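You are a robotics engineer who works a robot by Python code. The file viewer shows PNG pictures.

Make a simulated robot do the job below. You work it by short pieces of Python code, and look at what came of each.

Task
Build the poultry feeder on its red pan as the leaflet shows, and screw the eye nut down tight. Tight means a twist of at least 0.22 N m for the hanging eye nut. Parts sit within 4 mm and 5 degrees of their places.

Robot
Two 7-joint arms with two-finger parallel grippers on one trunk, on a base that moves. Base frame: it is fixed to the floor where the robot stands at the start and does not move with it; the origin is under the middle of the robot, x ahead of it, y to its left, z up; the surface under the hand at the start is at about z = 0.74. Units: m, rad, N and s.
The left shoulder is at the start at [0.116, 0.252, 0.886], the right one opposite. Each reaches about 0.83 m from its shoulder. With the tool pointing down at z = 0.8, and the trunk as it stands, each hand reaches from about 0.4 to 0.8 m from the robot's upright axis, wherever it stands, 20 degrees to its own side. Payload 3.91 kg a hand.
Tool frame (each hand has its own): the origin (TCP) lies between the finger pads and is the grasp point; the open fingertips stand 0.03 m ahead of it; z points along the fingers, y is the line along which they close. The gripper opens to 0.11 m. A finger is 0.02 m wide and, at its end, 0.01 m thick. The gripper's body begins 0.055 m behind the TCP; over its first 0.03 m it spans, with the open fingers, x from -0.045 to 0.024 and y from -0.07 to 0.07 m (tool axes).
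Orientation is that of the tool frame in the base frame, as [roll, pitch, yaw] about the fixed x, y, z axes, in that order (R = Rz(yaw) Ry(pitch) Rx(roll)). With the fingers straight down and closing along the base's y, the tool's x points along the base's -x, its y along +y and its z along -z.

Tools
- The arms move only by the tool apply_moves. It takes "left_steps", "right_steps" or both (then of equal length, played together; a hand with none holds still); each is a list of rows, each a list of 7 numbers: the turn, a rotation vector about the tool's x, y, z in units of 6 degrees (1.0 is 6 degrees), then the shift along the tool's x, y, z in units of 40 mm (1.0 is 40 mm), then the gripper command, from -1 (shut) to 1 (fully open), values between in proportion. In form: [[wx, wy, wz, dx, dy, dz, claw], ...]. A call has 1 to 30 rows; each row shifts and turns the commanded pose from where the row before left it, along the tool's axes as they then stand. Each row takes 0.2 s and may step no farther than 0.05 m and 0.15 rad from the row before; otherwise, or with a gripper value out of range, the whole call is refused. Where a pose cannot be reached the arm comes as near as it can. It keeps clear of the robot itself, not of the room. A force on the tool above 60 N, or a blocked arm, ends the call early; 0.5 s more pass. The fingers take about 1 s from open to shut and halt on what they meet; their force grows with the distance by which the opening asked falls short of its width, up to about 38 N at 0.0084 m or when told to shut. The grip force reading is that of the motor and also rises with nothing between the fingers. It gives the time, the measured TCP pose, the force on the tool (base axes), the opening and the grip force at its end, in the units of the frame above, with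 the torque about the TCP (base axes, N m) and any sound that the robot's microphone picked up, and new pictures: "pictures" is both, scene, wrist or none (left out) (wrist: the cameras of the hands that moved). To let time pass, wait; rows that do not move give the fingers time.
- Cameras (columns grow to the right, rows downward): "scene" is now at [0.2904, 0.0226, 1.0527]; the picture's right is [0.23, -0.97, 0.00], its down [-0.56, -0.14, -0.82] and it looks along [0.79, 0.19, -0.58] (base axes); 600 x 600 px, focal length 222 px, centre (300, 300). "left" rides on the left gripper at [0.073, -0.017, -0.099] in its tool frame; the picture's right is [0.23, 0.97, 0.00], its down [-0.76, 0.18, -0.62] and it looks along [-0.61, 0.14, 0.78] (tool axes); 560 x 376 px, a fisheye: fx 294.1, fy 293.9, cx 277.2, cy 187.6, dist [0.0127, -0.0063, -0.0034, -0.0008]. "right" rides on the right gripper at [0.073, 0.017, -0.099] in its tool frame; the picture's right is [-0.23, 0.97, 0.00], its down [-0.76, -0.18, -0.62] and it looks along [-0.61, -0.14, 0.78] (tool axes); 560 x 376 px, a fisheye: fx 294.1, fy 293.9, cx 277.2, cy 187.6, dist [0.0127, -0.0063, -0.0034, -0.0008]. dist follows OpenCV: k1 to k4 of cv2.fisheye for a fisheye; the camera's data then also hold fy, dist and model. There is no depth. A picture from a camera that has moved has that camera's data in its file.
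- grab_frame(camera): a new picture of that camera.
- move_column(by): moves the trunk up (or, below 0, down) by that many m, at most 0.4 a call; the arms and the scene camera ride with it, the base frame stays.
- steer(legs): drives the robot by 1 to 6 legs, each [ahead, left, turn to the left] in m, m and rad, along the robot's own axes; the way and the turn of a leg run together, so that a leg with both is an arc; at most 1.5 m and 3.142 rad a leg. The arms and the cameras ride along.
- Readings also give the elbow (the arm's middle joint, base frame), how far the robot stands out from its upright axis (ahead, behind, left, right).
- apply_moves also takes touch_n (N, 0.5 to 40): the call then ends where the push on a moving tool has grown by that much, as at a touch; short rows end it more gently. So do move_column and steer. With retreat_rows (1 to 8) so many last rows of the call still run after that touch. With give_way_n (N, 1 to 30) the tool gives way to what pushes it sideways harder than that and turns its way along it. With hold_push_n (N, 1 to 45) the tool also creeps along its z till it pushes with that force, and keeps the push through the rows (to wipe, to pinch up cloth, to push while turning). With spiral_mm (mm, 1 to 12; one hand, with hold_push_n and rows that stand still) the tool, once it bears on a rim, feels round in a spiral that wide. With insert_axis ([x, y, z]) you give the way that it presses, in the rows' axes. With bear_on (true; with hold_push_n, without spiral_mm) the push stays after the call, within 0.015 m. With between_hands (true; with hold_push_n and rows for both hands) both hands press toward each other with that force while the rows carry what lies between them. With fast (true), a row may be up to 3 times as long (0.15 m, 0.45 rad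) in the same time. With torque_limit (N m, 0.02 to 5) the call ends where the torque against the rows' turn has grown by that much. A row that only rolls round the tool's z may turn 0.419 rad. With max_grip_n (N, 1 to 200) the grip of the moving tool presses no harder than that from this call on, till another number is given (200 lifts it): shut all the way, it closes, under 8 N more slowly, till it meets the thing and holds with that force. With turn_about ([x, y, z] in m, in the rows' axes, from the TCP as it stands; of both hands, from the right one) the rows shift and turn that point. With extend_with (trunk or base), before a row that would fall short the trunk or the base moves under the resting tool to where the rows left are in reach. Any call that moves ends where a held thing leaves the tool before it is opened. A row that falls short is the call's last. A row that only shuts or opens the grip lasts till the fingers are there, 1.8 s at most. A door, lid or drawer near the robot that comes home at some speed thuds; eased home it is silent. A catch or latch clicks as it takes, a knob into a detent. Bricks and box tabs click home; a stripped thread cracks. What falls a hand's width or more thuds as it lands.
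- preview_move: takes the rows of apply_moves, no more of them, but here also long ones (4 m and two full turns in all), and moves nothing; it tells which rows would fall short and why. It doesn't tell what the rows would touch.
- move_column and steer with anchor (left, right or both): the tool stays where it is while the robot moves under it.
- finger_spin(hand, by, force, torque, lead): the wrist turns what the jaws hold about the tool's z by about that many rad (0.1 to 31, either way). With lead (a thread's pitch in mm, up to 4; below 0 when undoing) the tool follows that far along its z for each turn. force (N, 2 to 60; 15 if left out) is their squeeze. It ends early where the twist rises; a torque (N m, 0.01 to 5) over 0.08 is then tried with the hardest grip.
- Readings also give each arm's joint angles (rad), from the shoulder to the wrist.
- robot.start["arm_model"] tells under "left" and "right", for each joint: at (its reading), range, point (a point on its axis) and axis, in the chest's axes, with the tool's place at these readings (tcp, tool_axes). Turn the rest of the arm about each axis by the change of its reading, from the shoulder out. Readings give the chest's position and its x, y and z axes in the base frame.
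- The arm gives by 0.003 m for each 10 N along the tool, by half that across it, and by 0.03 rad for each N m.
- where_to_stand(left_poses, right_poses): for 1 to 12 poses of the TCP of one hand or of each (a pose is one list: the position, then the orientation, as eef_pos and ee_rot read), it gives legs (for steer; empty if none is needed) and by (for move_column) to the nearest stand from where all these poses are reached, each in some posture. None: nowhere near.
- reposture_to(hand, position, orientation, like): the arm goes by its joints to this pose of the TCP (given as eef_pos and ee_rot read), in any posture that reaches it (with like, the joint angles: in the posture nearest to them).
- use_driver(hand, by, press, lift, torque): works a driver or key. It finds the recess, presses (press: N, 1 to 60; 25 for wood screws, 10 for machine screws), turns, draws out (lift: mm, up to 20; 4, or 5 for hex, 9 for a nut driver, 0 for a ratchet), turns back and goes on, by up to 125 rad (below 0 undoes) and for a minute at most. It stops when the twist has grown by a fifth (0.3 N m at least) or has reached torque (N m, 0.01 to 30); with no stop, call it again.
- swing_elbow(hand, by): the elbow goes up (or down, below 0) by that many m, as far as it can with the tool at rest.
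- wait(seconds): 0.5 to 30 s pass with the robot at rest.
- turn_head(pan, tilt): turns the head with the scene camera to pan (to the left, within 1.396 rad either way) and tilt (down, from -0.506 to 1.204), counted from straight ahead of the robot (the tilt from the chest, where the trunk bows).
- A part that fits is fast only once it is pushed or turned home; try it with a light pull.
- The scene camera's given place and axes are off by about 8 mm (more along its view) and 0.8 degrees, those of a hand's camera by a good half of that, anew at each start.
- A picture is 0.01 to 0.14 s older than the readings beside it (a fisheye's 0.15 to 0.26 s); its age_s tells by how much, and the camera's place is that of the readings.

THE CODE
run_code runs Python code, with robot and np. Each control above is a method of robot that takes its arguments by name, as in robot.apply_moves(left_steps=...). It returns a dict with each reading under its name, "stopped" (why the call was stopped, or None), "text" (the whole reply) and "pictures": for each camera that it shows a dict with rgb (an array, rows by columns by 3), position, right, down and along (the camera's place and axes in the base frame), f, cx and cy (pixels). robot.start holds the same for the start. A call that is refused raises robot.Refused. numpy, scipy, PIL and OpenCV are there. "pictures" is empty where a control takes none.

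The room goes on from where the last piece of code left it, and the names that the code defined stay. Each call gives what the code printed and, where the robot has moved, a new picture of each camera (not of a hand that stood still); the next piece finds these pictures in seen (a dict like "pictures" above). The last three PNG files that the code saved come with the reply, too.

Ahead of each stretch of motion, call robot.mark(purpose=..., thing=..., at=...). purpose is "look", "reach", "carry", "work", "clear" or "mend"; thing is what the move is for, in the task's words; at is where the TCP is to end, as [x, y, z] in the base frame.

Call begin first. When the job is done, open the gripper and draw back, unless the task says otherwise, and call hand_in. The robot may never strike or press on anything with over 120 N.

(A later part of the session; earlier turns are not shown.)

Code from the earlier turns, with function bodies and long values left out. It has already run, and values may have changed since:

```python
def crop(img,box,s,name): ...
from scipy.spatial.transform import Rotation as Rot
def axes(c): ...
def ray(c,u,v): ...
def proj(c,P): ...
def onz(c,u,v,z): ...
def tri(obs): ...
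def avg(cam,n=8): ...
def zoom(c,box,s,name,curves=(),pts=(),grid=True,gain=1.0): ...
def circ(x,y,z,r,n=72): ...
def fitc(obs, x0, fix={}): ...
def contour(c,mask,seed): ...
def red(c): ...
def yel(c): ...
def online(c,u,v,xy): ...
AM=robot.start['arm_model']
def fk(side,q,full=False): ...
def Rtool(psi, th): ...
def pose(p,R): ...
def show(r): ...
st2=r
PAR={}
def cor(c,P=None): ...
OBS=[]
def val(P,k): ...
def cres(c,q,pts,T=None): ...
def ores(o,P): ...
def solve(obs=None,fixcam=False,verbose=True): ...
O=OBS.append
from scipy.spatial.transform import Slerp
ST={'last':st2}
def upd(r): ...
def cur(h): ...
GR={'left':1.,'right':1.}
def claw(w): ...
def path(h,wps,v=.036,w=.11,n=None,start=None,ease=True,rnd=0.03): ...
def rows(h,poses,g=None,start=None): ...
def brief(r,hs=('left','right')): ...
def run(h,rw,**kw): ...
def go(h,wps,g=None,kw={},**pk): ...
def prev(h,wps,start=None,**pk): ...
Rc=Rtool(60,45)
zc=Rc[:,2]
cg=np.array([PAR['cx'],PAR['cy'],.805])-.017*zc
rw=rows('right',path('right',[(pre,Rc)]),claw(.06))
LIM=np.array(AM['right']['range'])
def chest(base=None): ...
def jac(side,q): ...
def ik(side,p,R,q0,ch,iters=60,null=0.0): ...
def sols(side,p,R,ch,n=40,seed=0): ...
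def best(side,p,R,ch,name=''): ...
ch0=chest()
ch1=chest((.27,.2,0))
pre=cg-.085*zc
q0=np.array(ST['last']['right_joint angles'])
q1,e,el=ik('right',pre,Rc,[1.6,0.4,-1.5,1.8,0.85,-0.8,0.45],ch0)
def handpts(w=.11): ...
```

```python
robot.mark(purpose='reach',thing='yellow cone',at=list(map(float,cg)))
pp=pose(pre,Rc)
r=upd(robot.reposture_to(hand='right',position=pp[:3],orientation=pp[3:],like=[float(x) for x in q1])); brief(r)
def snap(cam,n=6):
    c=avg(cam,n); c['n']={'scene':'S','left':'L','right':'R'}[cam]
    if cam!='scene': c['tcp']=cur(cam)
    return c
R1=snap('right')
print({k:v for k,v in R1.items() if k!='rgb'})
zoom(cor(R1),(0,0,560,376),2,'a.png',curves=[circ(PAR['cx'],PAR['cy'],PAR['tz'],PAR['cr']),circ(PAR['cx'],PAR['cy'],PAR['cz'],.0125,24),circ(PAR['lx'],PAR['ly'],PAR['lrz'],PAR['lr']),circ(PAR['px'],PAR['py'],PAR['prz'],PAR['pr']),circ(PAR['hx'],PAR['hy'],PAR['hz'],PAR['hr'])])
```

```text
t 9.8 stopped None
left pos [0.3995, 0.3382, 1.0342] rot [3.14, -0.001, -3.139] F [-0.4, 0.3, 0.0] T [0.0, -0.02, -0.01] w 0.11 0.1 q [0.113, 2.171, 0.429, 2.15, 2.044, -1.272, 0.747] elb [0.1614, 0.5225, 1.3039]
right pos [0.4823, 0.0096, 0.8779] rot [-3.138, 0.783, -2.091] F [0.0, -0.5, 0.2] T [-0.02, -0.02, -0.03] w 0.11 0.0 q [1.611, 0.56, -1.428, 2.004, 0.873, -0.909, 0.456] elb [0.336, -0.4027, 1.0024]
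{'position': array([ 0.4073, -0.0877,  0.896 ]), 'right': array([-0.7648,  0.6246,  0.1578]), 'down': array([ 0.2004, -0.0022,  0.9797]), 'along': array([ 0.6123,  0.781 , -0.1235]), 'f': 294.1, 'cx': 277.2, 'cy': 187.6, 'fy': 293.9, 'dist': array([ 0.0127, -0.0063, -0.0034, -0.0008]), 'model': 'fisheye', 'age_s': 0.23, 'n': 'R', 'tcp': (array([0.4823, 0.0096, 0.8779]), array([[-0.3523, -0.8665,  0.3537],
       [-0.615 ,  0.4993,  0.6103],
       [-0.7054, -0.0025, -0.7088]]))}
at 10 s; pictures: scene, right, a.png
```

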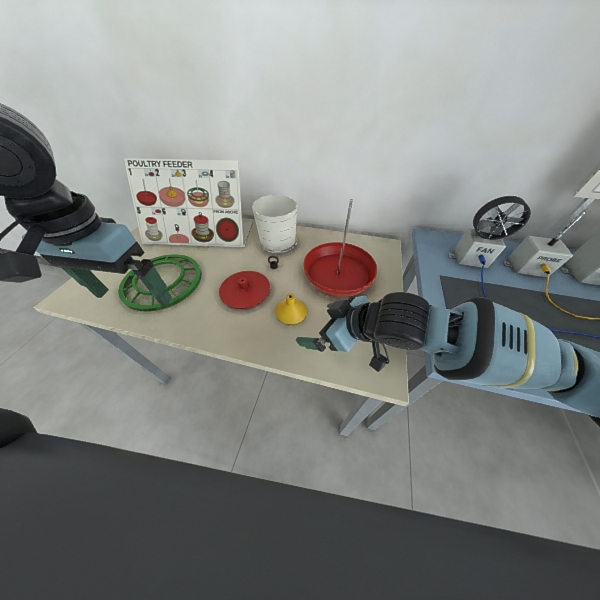

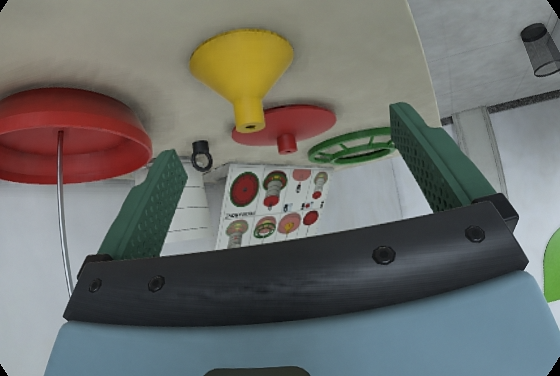

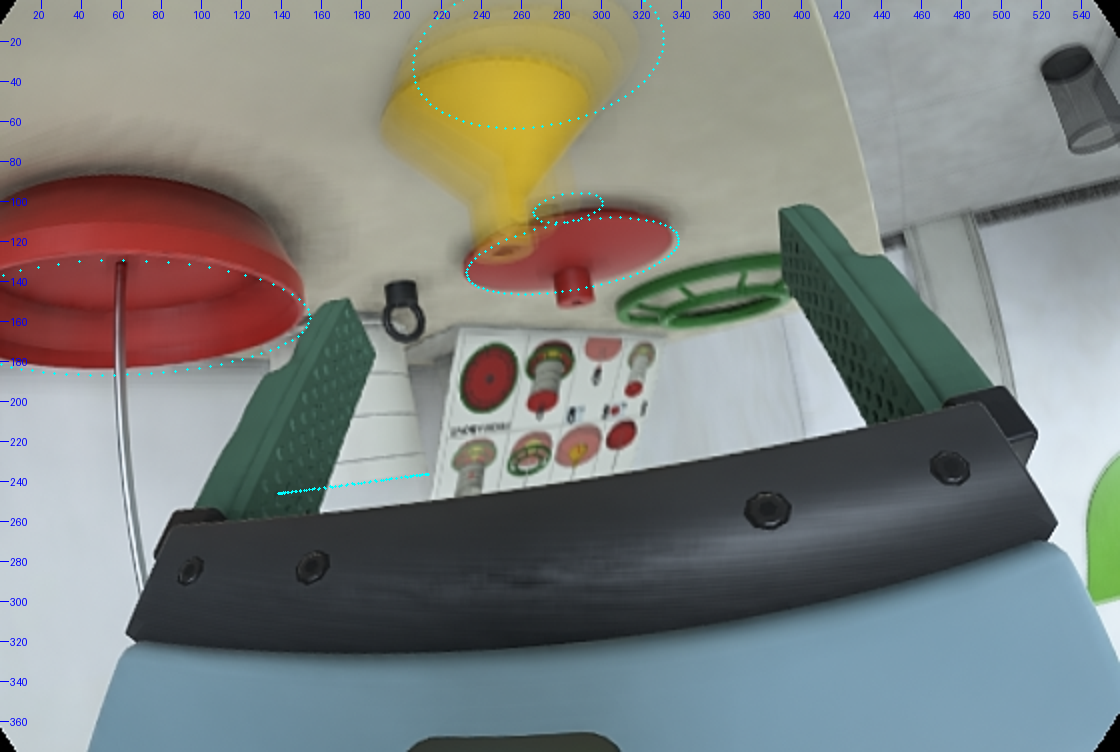

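```python
import time
a=snap('right',1); time.sleep(1.0); b=snap('right',1)
for c in (a,b):
    m=yel(c); m[150:]=0; ys,xs=np.nonzero(m); print(xs.mean(),ys.mean(),m.sum())
R1=snap('right'); S3=snap('scene')
zoom(R1,(170,10,350,185),6,'a.png')
zoom(S3,(210,185,390,340),6,'b.png')
zoom(R1,(0,70,180,320),5,'c.png')
```

```text
242.54424315017218 70.07156759994011 6679
242.16461953265429 70.09706411024565 6676
at 10 s; pictures: a.png, b.png, c.png
```

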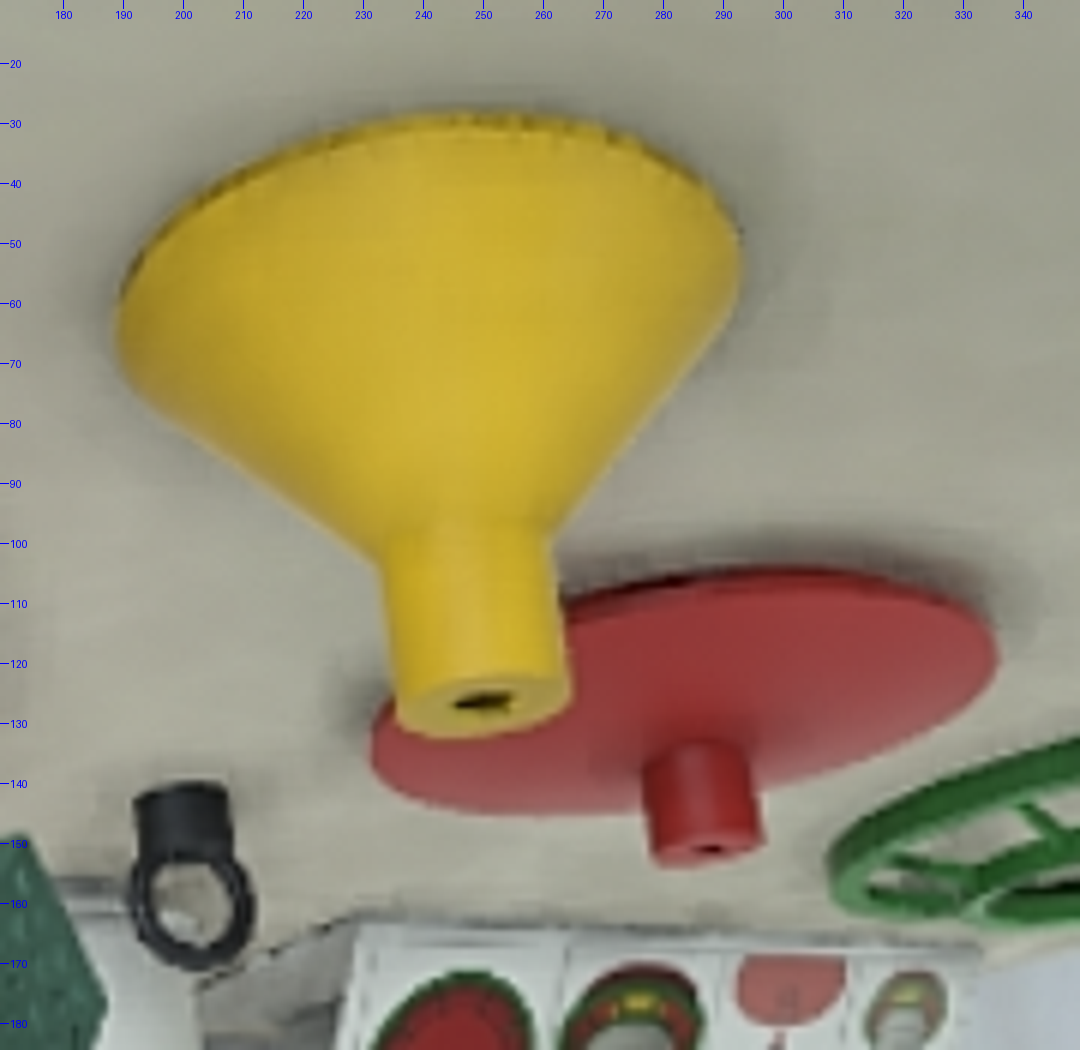

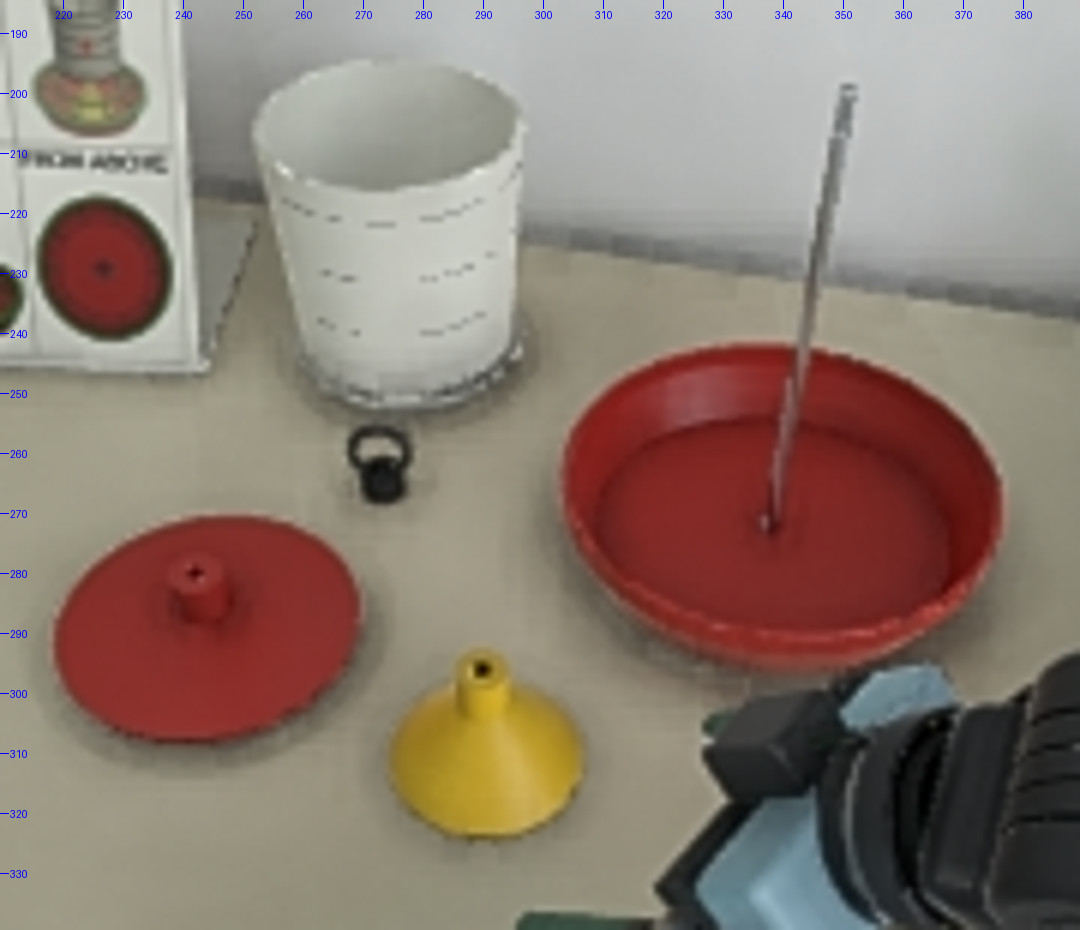

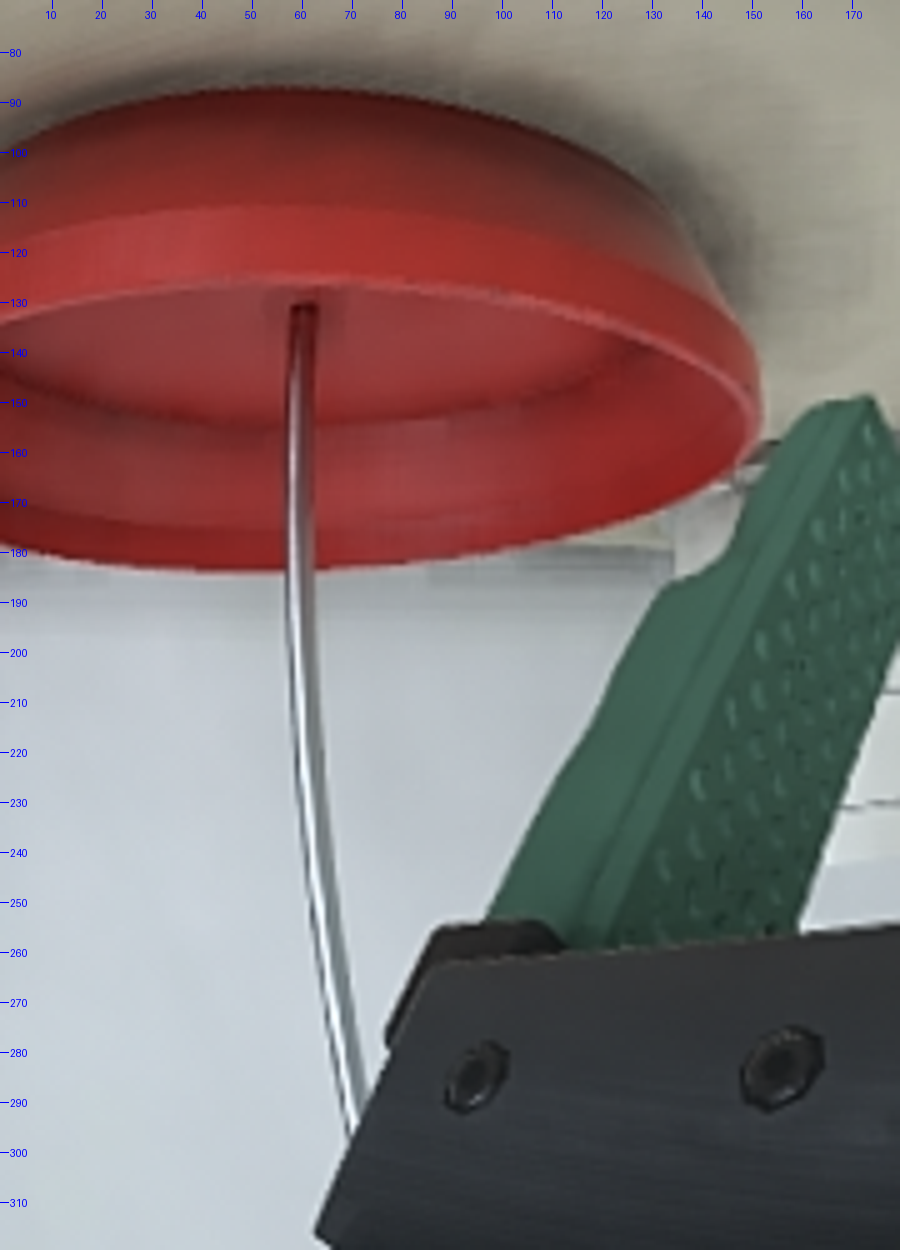

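```python
PAR.update(c2x=.585,c2y=.11)
O(('pt',R1,(250,126.6),('c2x','c2y','cz'),.4)); O(('pt',S3,(289.7,296.1),('c2x','c2y','cz'),.4))
O(('circ',R1,[(248,27.7),(270,30),(285,38),(292.5,50),(189,62),(195,48),(210,37.3),(228,30.3)],('c2x','c2y','tz','cr'),.7))
O(('circ',S3,[(274.3,311),(306.5,311),(290,324),(279,320),(302,319.5)],('c2x','c2y','tz','cr'),.7))
O(('pt',R1,(287,151),('lx','ly','lz'),.7))
O(('circ',R1,[(231.2,135),(240,142.2),(262,145.3),(305,139.5),(325,130),(335.7,119),(325,108.5),(300,105.3),(275,108)],('lx','ly','lrz','lr'),.8))
O(('pt',R1,(60.6,130.3),('px','py','pfz'),.7)); O(('pt',S3,(337.7,272.3),('px','py','pfz'),.7))
O(('vline',R1,[(59.7,160),(59.6,180),(60.1,200),(61.3,220),(63.4,240),(66,260),(69.4,280)],('px','py'),.7))
O(('circ',R1,[(0,134.3),(20,128.3),(60,125),(100,129),(130,138.5),(152,155),(140,166.5),(100,179.5),(50,184),(10,180.5)],('px','py','prz','pr'),.7))
O(('circ',S3,[(303,264),(338,241.7),(376.5,267),(345,289.8),(320,284.5),(365,286),(362,248.5)],('px','py','prz','pr'),.7))
O(('pt',R1,(200.8,152.5),('nx','ny','nz'),.7))
O(('pt',R1,(244.4,188.6),('fx','fy','fz'),.7))
solve()
```

```text
L0=0.0004±2.3, L1=0.0010±2.1, L2=0.0044±2.0, L3=0.0034±3.7, L4=0.0031±4.4, L5=-0.0028±3.6, R0=-0.0018±1.5, R1=0.0025±1.9, R2=0.0041±1.0, R3=0.0024±2.4, R4=-0.0059±2.8, R5=-0.0026±2.1, S0=-0.0006±1.8, S1=-0.0070±1.9, S2=-0.0060±1.3, S3=-0.0032±2.1, S4=0.0054±2.1, S5=0.0101±2.3, c2x=0.5784±1.5, c2y=0.0997±1.9, cr=0.0510±0.3, cx=0.5246±1.0, cy=0.0730±1.5, cz=0.8076±1.8, fx=0.9113±3.8, fy=0.4171±3.4, fz=0.7985±2.5, hbr=0.0771±2.7, hr=0.0800±1.2, hx=0.9522±4.4, hy=0.2284±2.7, hz=0.8951±2.2, lr=0.0846±0.4, lrz=0.7484±1.9, lx=0.6665±1.3, ly=0.2766±2.0, lz=0.7863±1.9, nx=0.7922±3.8, ny=0.2068±2.6, nz=0.7592±2.7, pfz=0.7492±2.4, pr=0.1202±1.0, prz=0.7916±2.1, px=0.7847±2.9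, py=-0.0265±1.8, pz=1.0166±2.3, tz=0.7381±1.9
rms [0.26, 0.09, 0.36, 0.18, 0.38, 0.09, 0.07, 0.15, 0.24, 0.08, 0.43, 0.6, 0.53, 0.41, 0.35, 0.56, 0.54, 0.37, 0.21, 1.69, 0.54, 0.1, 0.36, 1.51, 1.23, 0.55, 0.53, 0.59, 1.09, 0.13, 0.15, 0.1, 0.28, 0.13, 0.04, 0.5, 0.19, 5.46, 0.63, 5.18, 0.85, 0.91, 0.32, 0.46, 0.32, 0.97, 0.69, 0.32, 0.26]
at 10 s; pictures: none, as the robot has not moved
```

```python
print(onz(cor(S3),289.7,296.1,.809),onz(cor(R1),250,126.6,.809),tri([(cor(S3),289.7,296.1),(cor(R1),250,126.6)]))
for _ in range(3): solve(verbose=False)
solve()
```

```text
[0.6038 0.1089 0.809 ] [0.5763 0.0973 0.809 ] (array([0.5984, 0.1122, 0.8044]), [array([-1.4092,  2.3334]), array([-5.9471,  5.4792])])
L0=0.0004±2.3, L1=0.0010±2.1, L2=0.0044±2.0, L3=0.0034±3.7, L4=0.0031±4.4, L5=-0.0028±3.6, R0=-0.0018±1.5, R1=0.0025±1.9, R2=0.0041±1.0, R3=0.0024±2.4, R4=-0.0059±2.8, R5=-0.0026±2.1, S0=-0.0006±1.8, S1=-0.0070±1.9, S2=-0.0060±1.3, S3=-0.0032±2.1, S4=0.0054±2.1, S5=0.0101±2.3, c2x=0.5784±1.5, c2y=0.0997±1.9, cr=0.0510±0.3, cx=0.5246±1.0, cy=0.0730±1.5, cz=0.8076±1.8, fx=0.9113±3.8, fy=0.4171±3.4, fz=0.7985±2.5, hbr=0.0771±2.7, hr=0.0800±1.2, hx=0.9522±4.4, hy=0.2284±2.7, hz=0.8951±2.2, lr=0.0846±0.4, lrz=0.7484±1.9, lx=0.6665±1.3, ly=0.2766±2.0, lz=0.7863±1.9, nx=0.7922±3.8, ny=0.2068±2.6, nz=0.7592±2.7, pfz=0.7492±2.4, pr=0.1202±1.0, prz=0.7916±2.1, px=0.7847±2.9, py=-0.0265±1.8, pz=1.0166±2.3, tz=0.7381±1.9
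rms [0.26, 0.09, 0.36, 0.18, 0.38, 0.09, 0.07, 0.15, 0.24, 0.08, 0.43, 0.6, 0.53, 0.41, 0.35, 0.56, 0.54, 0.37, 0.21, 1.69, 0.54, 0.1, 0.36, 1.51, 1.23, 0.55, 0.53, 0.59, 1.09, 0.13, 0.15, 0.1, 0.28, 0.13, 0.04, 0.5, 0.19, 5.46, 0.63, 5.18, 0.85, 0.91, 0.32, 0.46, 0.32, 0.97, 0.69, 0.32, 0.26]
at 10 s; pictures: none, as the robot has not moved
```

```python
del OBS[36:40]
r=upd(robot.wait(seconds=1.0)); brief(r,('right',))
R2=snap('right'); S4=snap('scene')
zoom(R2,(160,10,340,185),6,'a.png')
zoom(S4,(210,185,390,340),6,'b.png')
```

```text
t 11.2 stopped None
right pos [0.4824, 0.0095, 0.8779] rot [-3.139, 0.784, -2.093] F [0.3, -0.3, 0.2] T [0.02, 0.04, -0.02] w 0.11 0.1 q [1.609, 0.562, -1.428, 2.002, 0.873, -0.906, 0.454] elb [0.334, -0.4022, 1.0039]
at 11 s; pictures: scene, a.png, b.png
```

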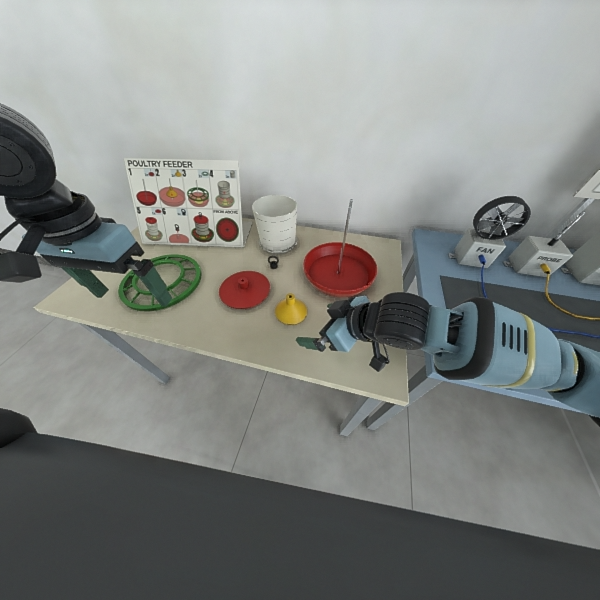

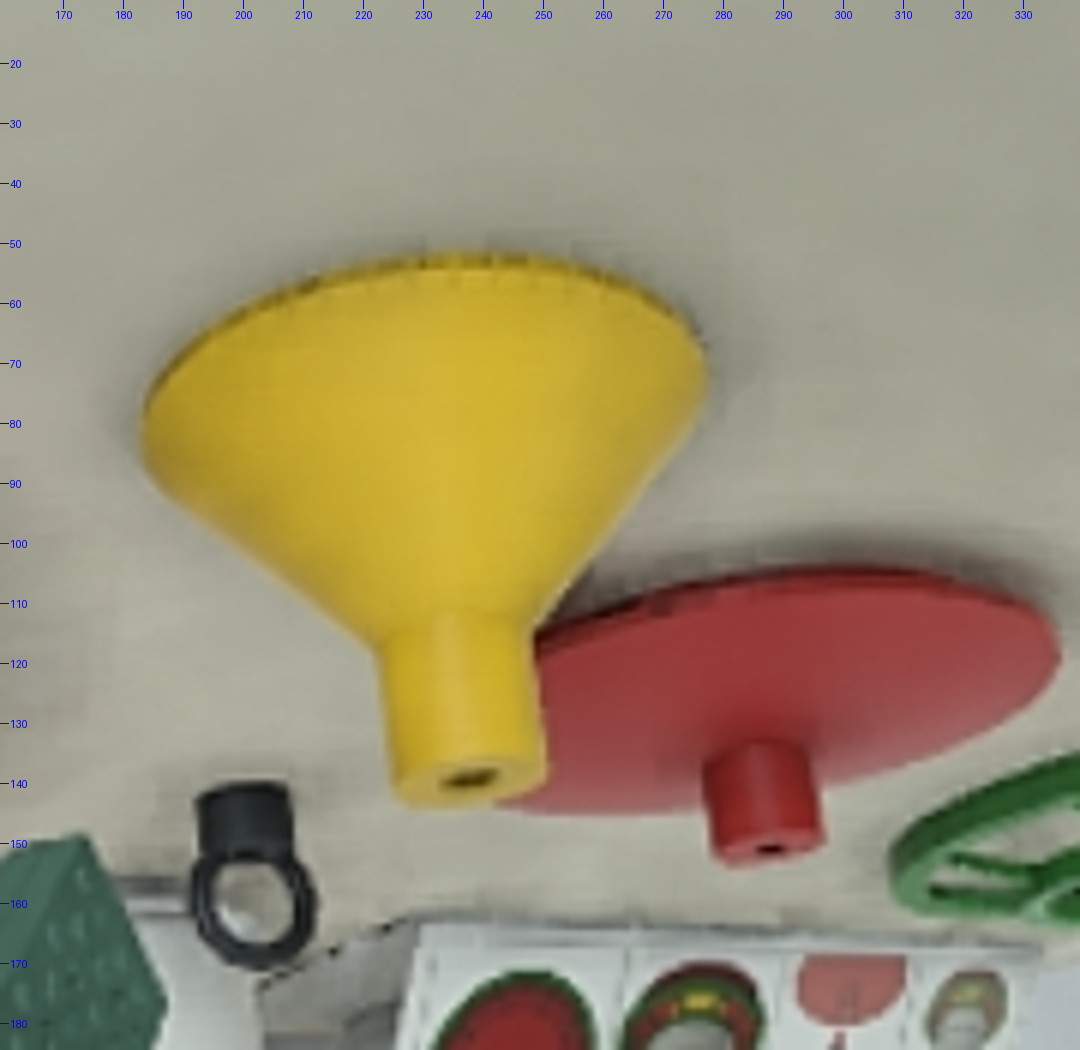

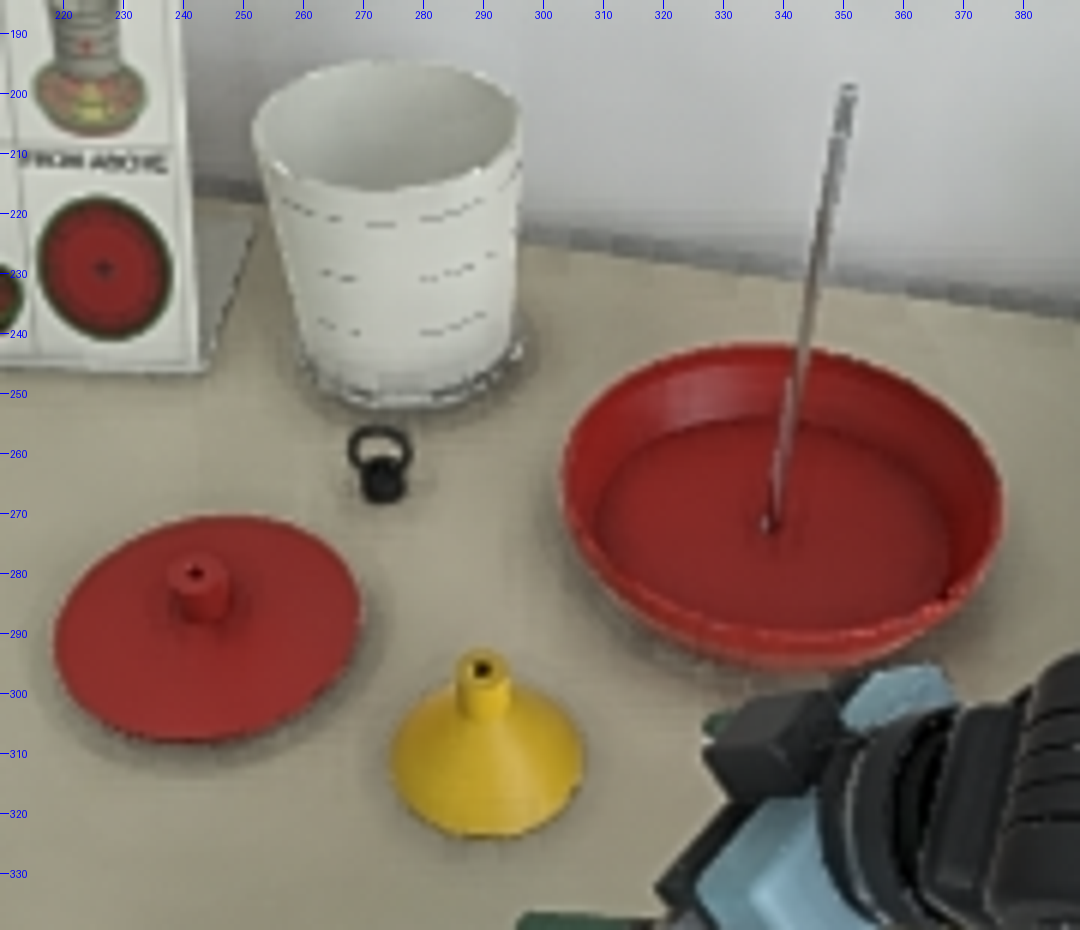

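```python
O(('pt',R2,(237.7,139.3),('c2x','c2y','cz'),.4)); O(('pt',S4,(289.7,296.1),('c2x','c2y','cz'),.4))
O(('circ',R2,[(238,51.2),(257,53.6),(270,60.3),(277,70),(182.7,80),(188,69),(200,60.2),(218,53.7)],('c2x','c2y','tz','cr'),.7))
O(('circ',S4,[(274.3,311),(306.5,311),(290,324),(279,320),(302,319.5)],('c2x','c2y','tz','cr'),.7))
solve()
c=cor(R2); a=np.array([PAR['c2x'],PAR['c2y']])
print('neck base',online(c,222.3,119,a),online(c,248.3,114.5,a))
cg=np.array([*a,PAR['cz']-.006])-.017*zc; print(cg)
prev('right',[(cg-.03*zc,Rc),(cg,Rc),(cg+[0,0,.15],Rc),([.68,.0,1.12],Rc)])
```

```text
L0=0.0011±2.3, L1=0.0013±2.1, L2=0.0025±1.8, L3=0.0033±3.6, L4=0.0045±4.4, L5=-0.0055±3.6, R0=-0.0001±1.4, R1=0.0018±1.8, R2=0.0025±1.0, R3=0.0000±2.3, R4=-0.0073±2.7, R5=-0.0016±2.0, S0=-0.0017±1.8, S1=-0.0068±1.9, S2=-0.0051±1.2, S3=-0.0003±2.0, S4=0.0050±2.1, S5=0.0091±2.2, c2x=0.6051±1.3, c2y=0.1103±1.8, cr=0.0505±0.3, cx=0.5239±0.9, cy=0.0740±1.5, cz=0.8093±1.7, fx=0.9134±3.8, fy=0.4198±3.3, fz=0.7989±2.4, hbr=0.0773±2.5, hr=0.0799±1.1, hx=0.9511±4.1, hy=0.2297±2.6, hz=0.8970±2.1, lr=0.0847±0.4, lrz=0.7489±1.8, lx=0.6668±1.3, ly=0.2779±1.9, lz=0.7869±1.8, nx=0.7953±3.7, ny=0.2094±2.5, nz=0.7585±2.6, pfz=0.7460±2.3, pr=0.1224±0.9, prz=0.7890±2.0, px=0.7913±2.6, py=-0.0257±1.7, pz=1.0153±2.5, tz=0.7415±1.7
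rms [0.27, 0.15, 0.07, 0.08, 0.13, 0.15, 0.07, 0.02, 0.18, 0.05, 0.44, 0.6, 0.44, 0.41, 0.33, 0.45, 0.34, 0.25, 0.14, 2.2, 0.7, 0.16, 0.17, 0.9, 1.12, 0.61, 0.45, 0.47, 0.84, 0.14, 0.17, 0.09, 0.29, 0.11, 0.03, 0.45, 0.53, 0.8, 0.4, 0.39, 0.21, 0.81, 0.44, 0.16, 0.26, 0.17, 0.08, 0.47, 0.26]
neck base [0.6136 0.1009 0.7862] [0.5948 0.1195 0.7852]
[0.5991 0.0999 0.8154]
every row is in reach
at 11 s; pictures: scene
```

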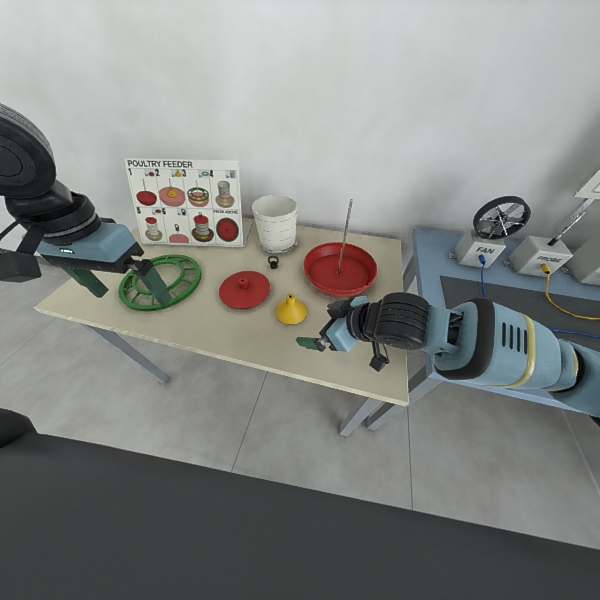

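```python
cg=np.array([*a,.804])-.017*zc
robot.mark(purpose='reach',thing='yellow cone',at=list(map(float,cg)))
ps=path('right',[(cg-.04*zc,Rc),(cg,Rc)],v=.028); ps+= [ps[-1]]
g=np.interp(np.arange(len(ps)),[0,len(ps)-3],[.8,claw(.05)])
r=run('right',rows('right',ps,g))
R3=snap('right')
zoom(cor(R3),(0,0,560,376),2,'a.png',curves=[circ(*a,PAR['tz'],PAR['cr']),circ(*a,PAR['cz'],.0125,24),circ(*a,.786,.0125,24)])
```

```text
t 13.1 stopped None
right pos [0.5994, 0.1022, 0.8153] rot [3.141, 0.783, -2.1] F [0.1, -0.5, -0.1] T [-0.01, 0.02, 0.02] w 0.0498 0.0 q [1.62, 0.155, -1.463, 1.262, 1.089, -0.695, 0.093] elb [0.3678, -0.2744, 0.9907]
  > right joints allow a turn about the tool's z of: [3.491, -6.283]
at 13 s; pictures: scene, right, a.png
```

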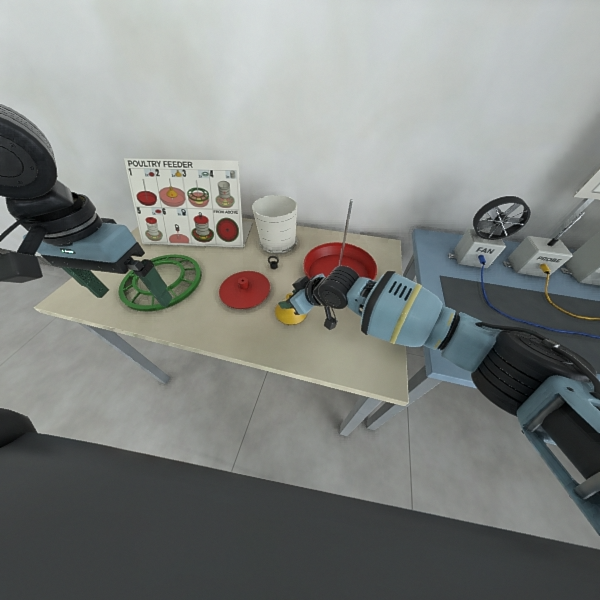

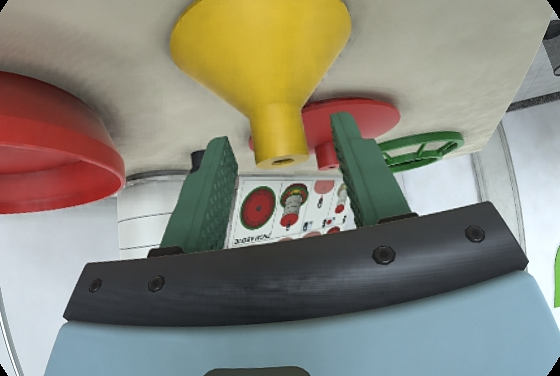

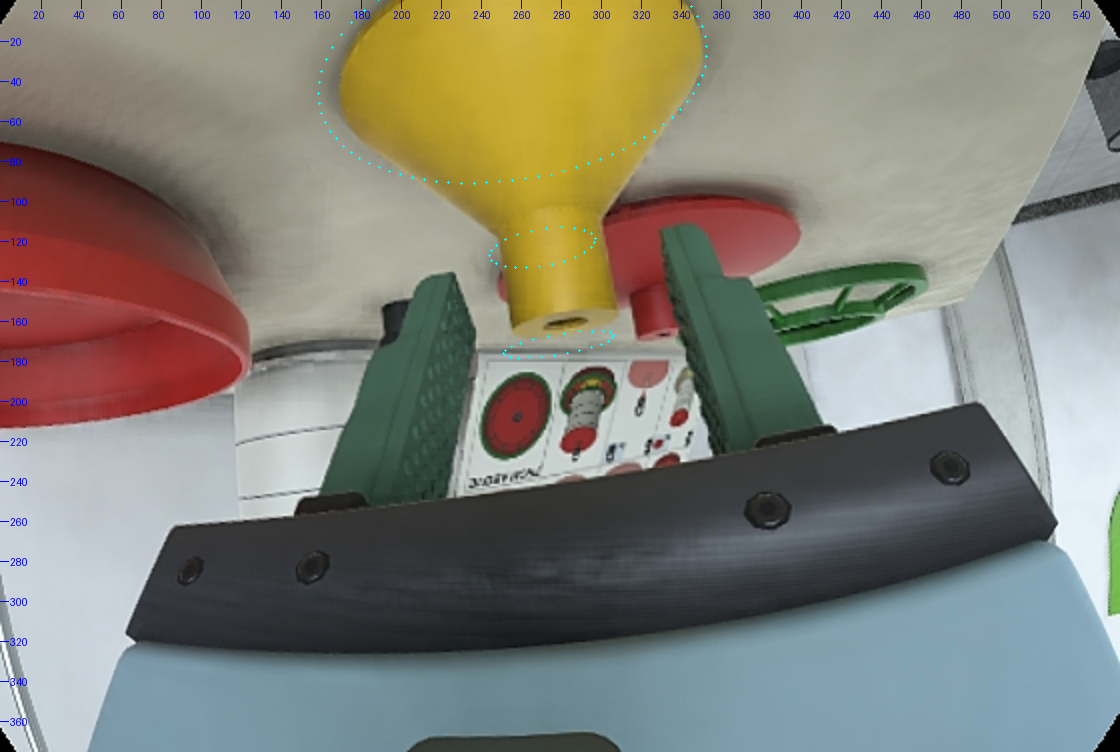

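```python
r=upd(robot.wait(seconds=.5)); brief(r,('right',))
R3=snap('right')
zoom(cor(R3),(150,0,410,260),4,'a.png',curves=[circ(*a,PAR['tz'],PAR['cr']),circ(*a,PAR['cz'],.0125,24),circ(*a,.786,.0125,24)])
zoom(R3,(0,50,140,376),4,'b.png')
```

```text
t 13.6 stopped None
right pos [0.5993, 0.1013, 0.815] rot [3.14, 0.782, -2.1] F [-0.1, -0.1, 0.0] T [-0.03, 0.04, 0.0] w 0.0498 0.1 q [1.62, 0.155, -1.463, 1.258, 1.089, -0.693, 0.089] elb [0.3678, -0.2744, 0.9907]
at 14 s; pictures: scene, a.png, b.png
```

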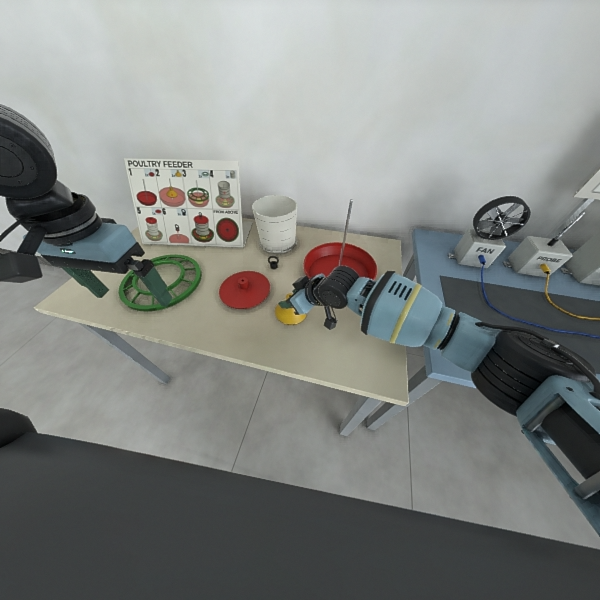

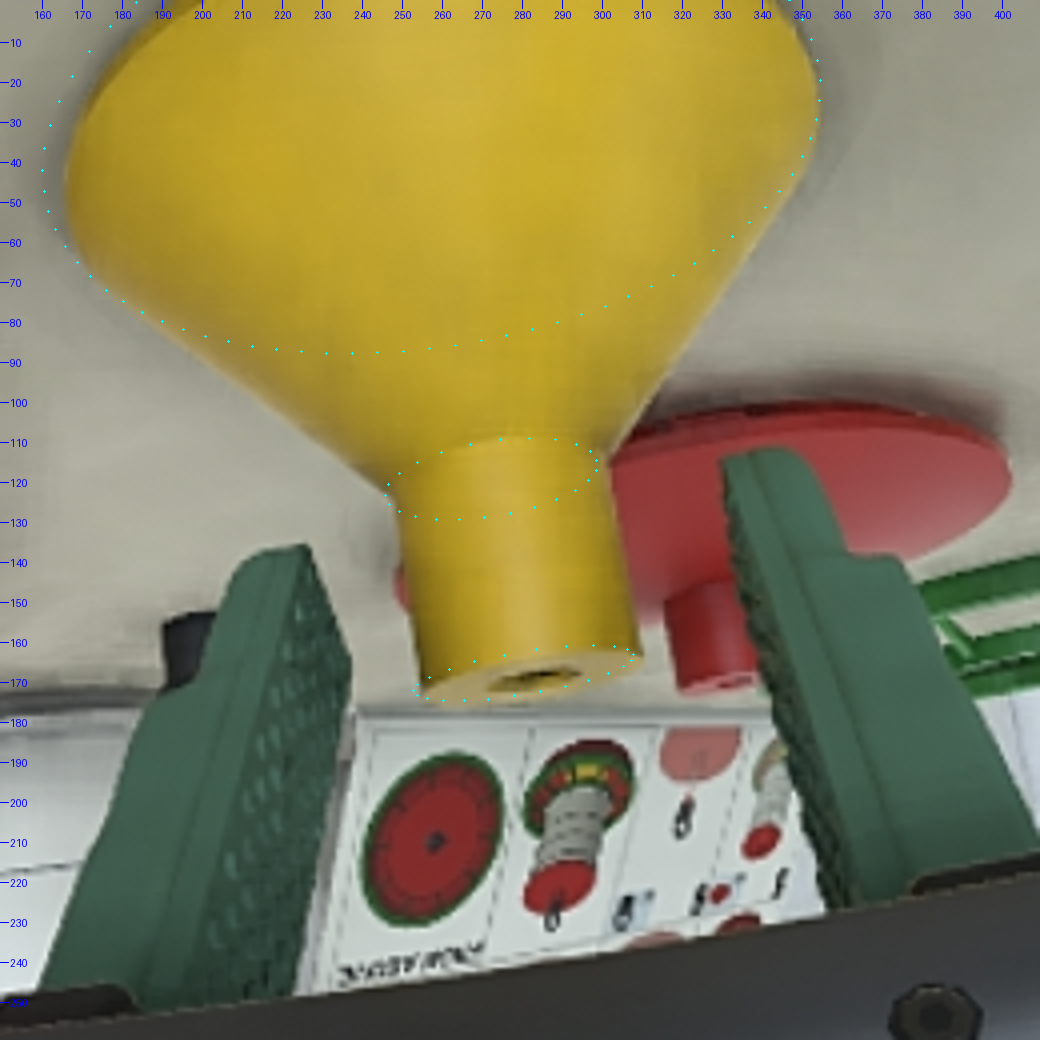

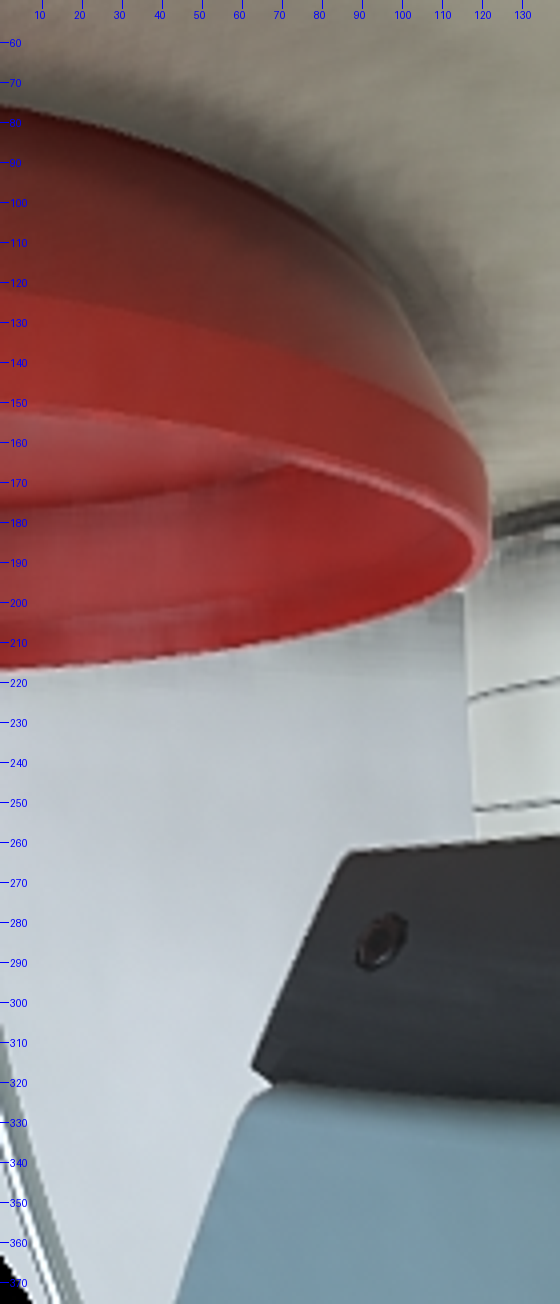

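```python
O(('pt',R3,(283,169),('c2x','c2y','cz'),1.2))
O(('circ',R3,[(165.5,47),(170,29),(180,12),(190,1),(346,3),(352,14),(354.3,26)],('c2x','c2y','tz','cr'),2.))
O(('pt',R3,(258.4,209.7),('fx','fy','fz'),.7))
O(('circ',R3,[(0,150.5),(40,155.5),(80,165.5),(110,177),(121.5,187),(100,201.5),(60,211),(10,216)],('px','py','prz','pr'),1.5))
solve()
P,R=R3['tcp']
for x in(.01,-.01):
    for y in(-.0249,.0249): print(x,y,proj(cor(R3),P+R@[x,y,.03]))
a=np.array([PAR['c2x'],PAR['c2y']])
print('neck top in tool',R.T@(np.array([*a,PAR['cz']])-P),'base',R.T@(np.array([*a,.786])-P))
```

```text
L0=0.0030±2.5, L1=0.0015±2.1, L2=0.0010±1.8, L3=0.0026±3.6, L4=0.0072±4.8, L5=-0.0059±3.6, R0=-0.0008±1.4, R1=0.0019±1.8, R2=0.0023±0.9, R3=-0.0003±1.9, R4=-0.0022±2.0, R5=-0.0017±1.8, S0=-0.0026±1.8, S1=-0.0061±1.9, S2=-0.0059±1.2, S3=0.0020±1.9, S4=0.0031±1.9, S5=0.0071±2.1, c2x=0.6065±1.1, c2y=0.1131±1.6, cr=0.0507±0.3, cx=0.5242±0.8, cy=0.0757±1.5, cz=0.8088±1.7, fx=0.9142±2.9, fy=0.4242±2.8, fz=0.7998±2.0, hbr=0.0777±2.6, hr=0.0805±1.2, hx=0.9544±4.1, hy=0.2337±2.4, hz=0.8972±2.1, lr=0.0852±0.4, lrz=0.7487±1.8, lx=0.6672±1.2, ly=0.2810±1.8, lz=0.7869±1.8, nx=0.7968±3.6, ny=0.2127±2.4, nz=0.7583±2.5, pfz=0.7446±2.2, pr=0.1237±0.8, prz=0.7878±1.9, px=0.7952±2.2, py=-0.0237±1.6, pz=1.0151±2.6, tz=0.7402±1.7
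rms [0.27, 0.09, 0.12, 0.29, 0.16, 0.16, 0.05, 0.04, 0.12, 0.08, 0.47, 0.61, 0.44, 0.48, 0.34, 0.54, 0.41, 0.27, 0.17, 2.68, 0.79, 0.16, 0.19, 0.53, 1.07, 0.65, 0.47, 0.55, 0.96, 0.1, 0.07, 0.12, 0.36, 0.04, 0.09, 0.44, 0.46, 0.83, 0.31, 0.33, 0.22, 0.9, 0.34, 0.12, 0.4, 0.17, 0.03, 0.58, 0.24, 1.13, 1.8, 0.31, 1.2]
0.01 -0.0249 [[225.706  133.8161]]
0.01 0.0249 [[326.3506 112.9824]]
-0.01 -0.0249 [[237.7201 166.2437]]
-0.01 0.0249 [[331.781  148.2023]]
neck top in tool [-0.0055 -0.0003  0.0141] base [ 0.0106 -0.0003  0.0303]
at 14 s; pictures: none, as the robot has not moved
```

```python
r=run('right',[[0,0,0,0,0,0,-1]],max_grip_n=30)
if 0.018<r['right_grip_width']<0.03:
    hold=np.array([.68,-.005,1.115])
    robot.mark(purpose='carry',thing='yellow cone',at=[.788,-.036,.82])
    P,R=cur('right')
    r=go('right',[(P+[0,0,.07],Rc),(hold,Rc)],v=.034)
```

```text
t 14.8 stopped None
right pos [0.5992, 0.1013, 0.8151] rot [3.14, 0.782, -2.1] F [0.4, -0.3, -0.6] T [-0.01, -0.01, -0.01] w 0.0245 28.8 q [1.62, 0.154, -1.463, 1.258, 1.089, -0.693, 0.091] elb [0.3678, -0.2744, 0.9907]
  > right joints allow a turn about the tool's z of: [3.491, -6.283]
t 17.6 stopped None
right pos [0.6793, -0.0066, 1.1155] rot [3.14, 0.785, -2.089] F [0.5, 0.4, -0.1] T [-0.01, 0.01, 0.02] w 0.0245 29.1 q [2.086, 0.265, -1.176, 1.107, 1.588, -1.176, -0.239] elb [0.395, -0.3142, 1.1444]
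  > right joints allow a turn about the tool's z of: [3.142, -2.618]
at 18 s; pictures: scene, right
```

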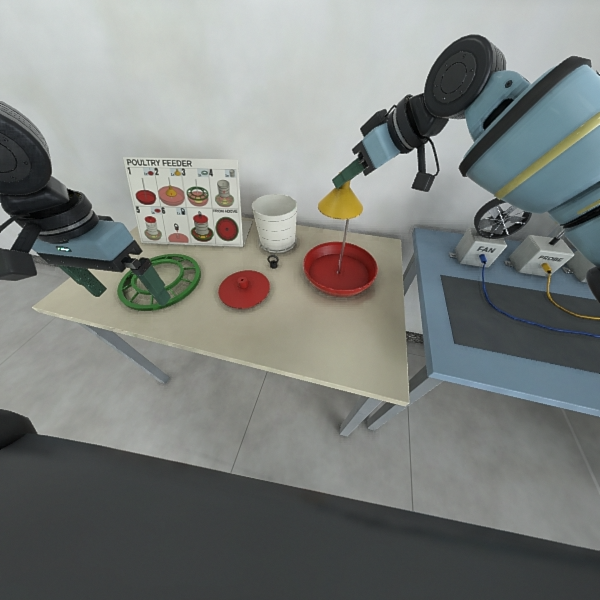

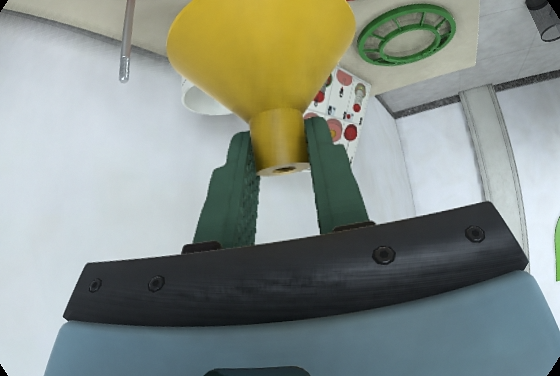

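```python
r=upd(robot.steer(legs=[[0.27,0.2,0.0]],anchor='right')); brief(r); print(r['robot x, y, heading'],r['chest position'],r['chest axes'],r['stands out'])
```

```text
t 25.0 stopped None
left pos [0.669, 0.535, 1.0341] rot [3.14, -0.001, -3.139] F [-0.1, 0.3, 0.2] T [0.01, 0.03, 0.04] w 0.11 0.0 q [0.112, 2.171, 0.429, 2.15, 2.044, -1.271, 0.749] elb [0.4317, 0.7146, 1.3026]
right pos [0.6793, -0.0086, 1.1155] rot [3.14, 0.785, -2.089] F [0.3, 0.1, 0.8] T [-0.03, -0.01, 0.0] w 0.0245 29.5 q [1.909, 1.262, -0.949, 2.318, 1.843, -1.168, 0.052] elb [0.4631, -0.3613, 1.1251]
[0.2713, 0.1952, 0.003] [0.3171, 0.1983, 1.1367] [[0.8862, -0.0001, -0.4633], [0.0, 1.0, -0.0001], [0.4633, 0.0001, 0.8862]] [0.452, 0.294, 0.601, 0.635]
at 25 s; pictures: scene, left
```

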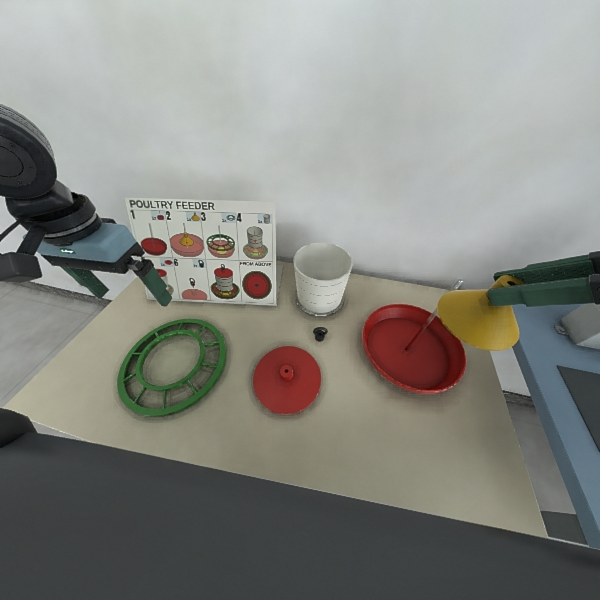

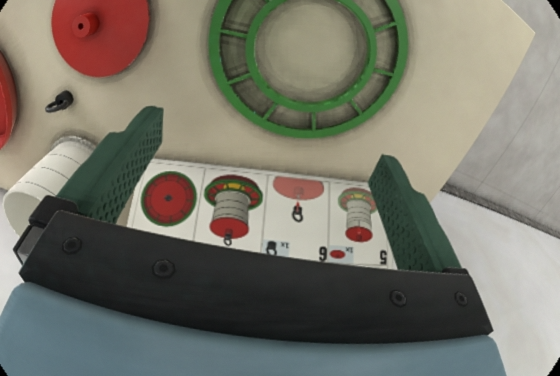

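```python
r=upd(robot.wait(seconds=.5)); brief(r)
R4=snap('right'); L4=snap('left'); S5=snap('scene')
zoom(R4,(90,0,380,200),4,'a.png')
zoom(S5,(350,260,540,400),6,'b.png')
zoom(L4,(0,0,420,260),3,'c.png')
```

```text
t 25.5 stopped None
left pos [0.6693, 0.5349, 1.0341] rot [3.14, -0.001, -3.139] F [-0.5, 0.4, -0.1] T [-0.02, 0.01, -0.01] w 0.11 0.1 q [0.112, 2.171, 0.429, 2.15, 2.044, -1.271, 0.749] elb [0.4349, 0.7179, 1.3033]
right pos [0.6796, -0.0086, 1.1154] rot [3.14, 0.785, -2.089] F [-0.2, 0.8, -1.0] T [-0.01, 0.0, 0.0] w 0.0245 29.1 q [1.909, 1.262, -0.949, 2.318, 1.843, -1.168, 0.052] elb [0.4631, -0.3613, 1.1251]
at 25 s; pictures: scene, a.png, b.png, c.png
```

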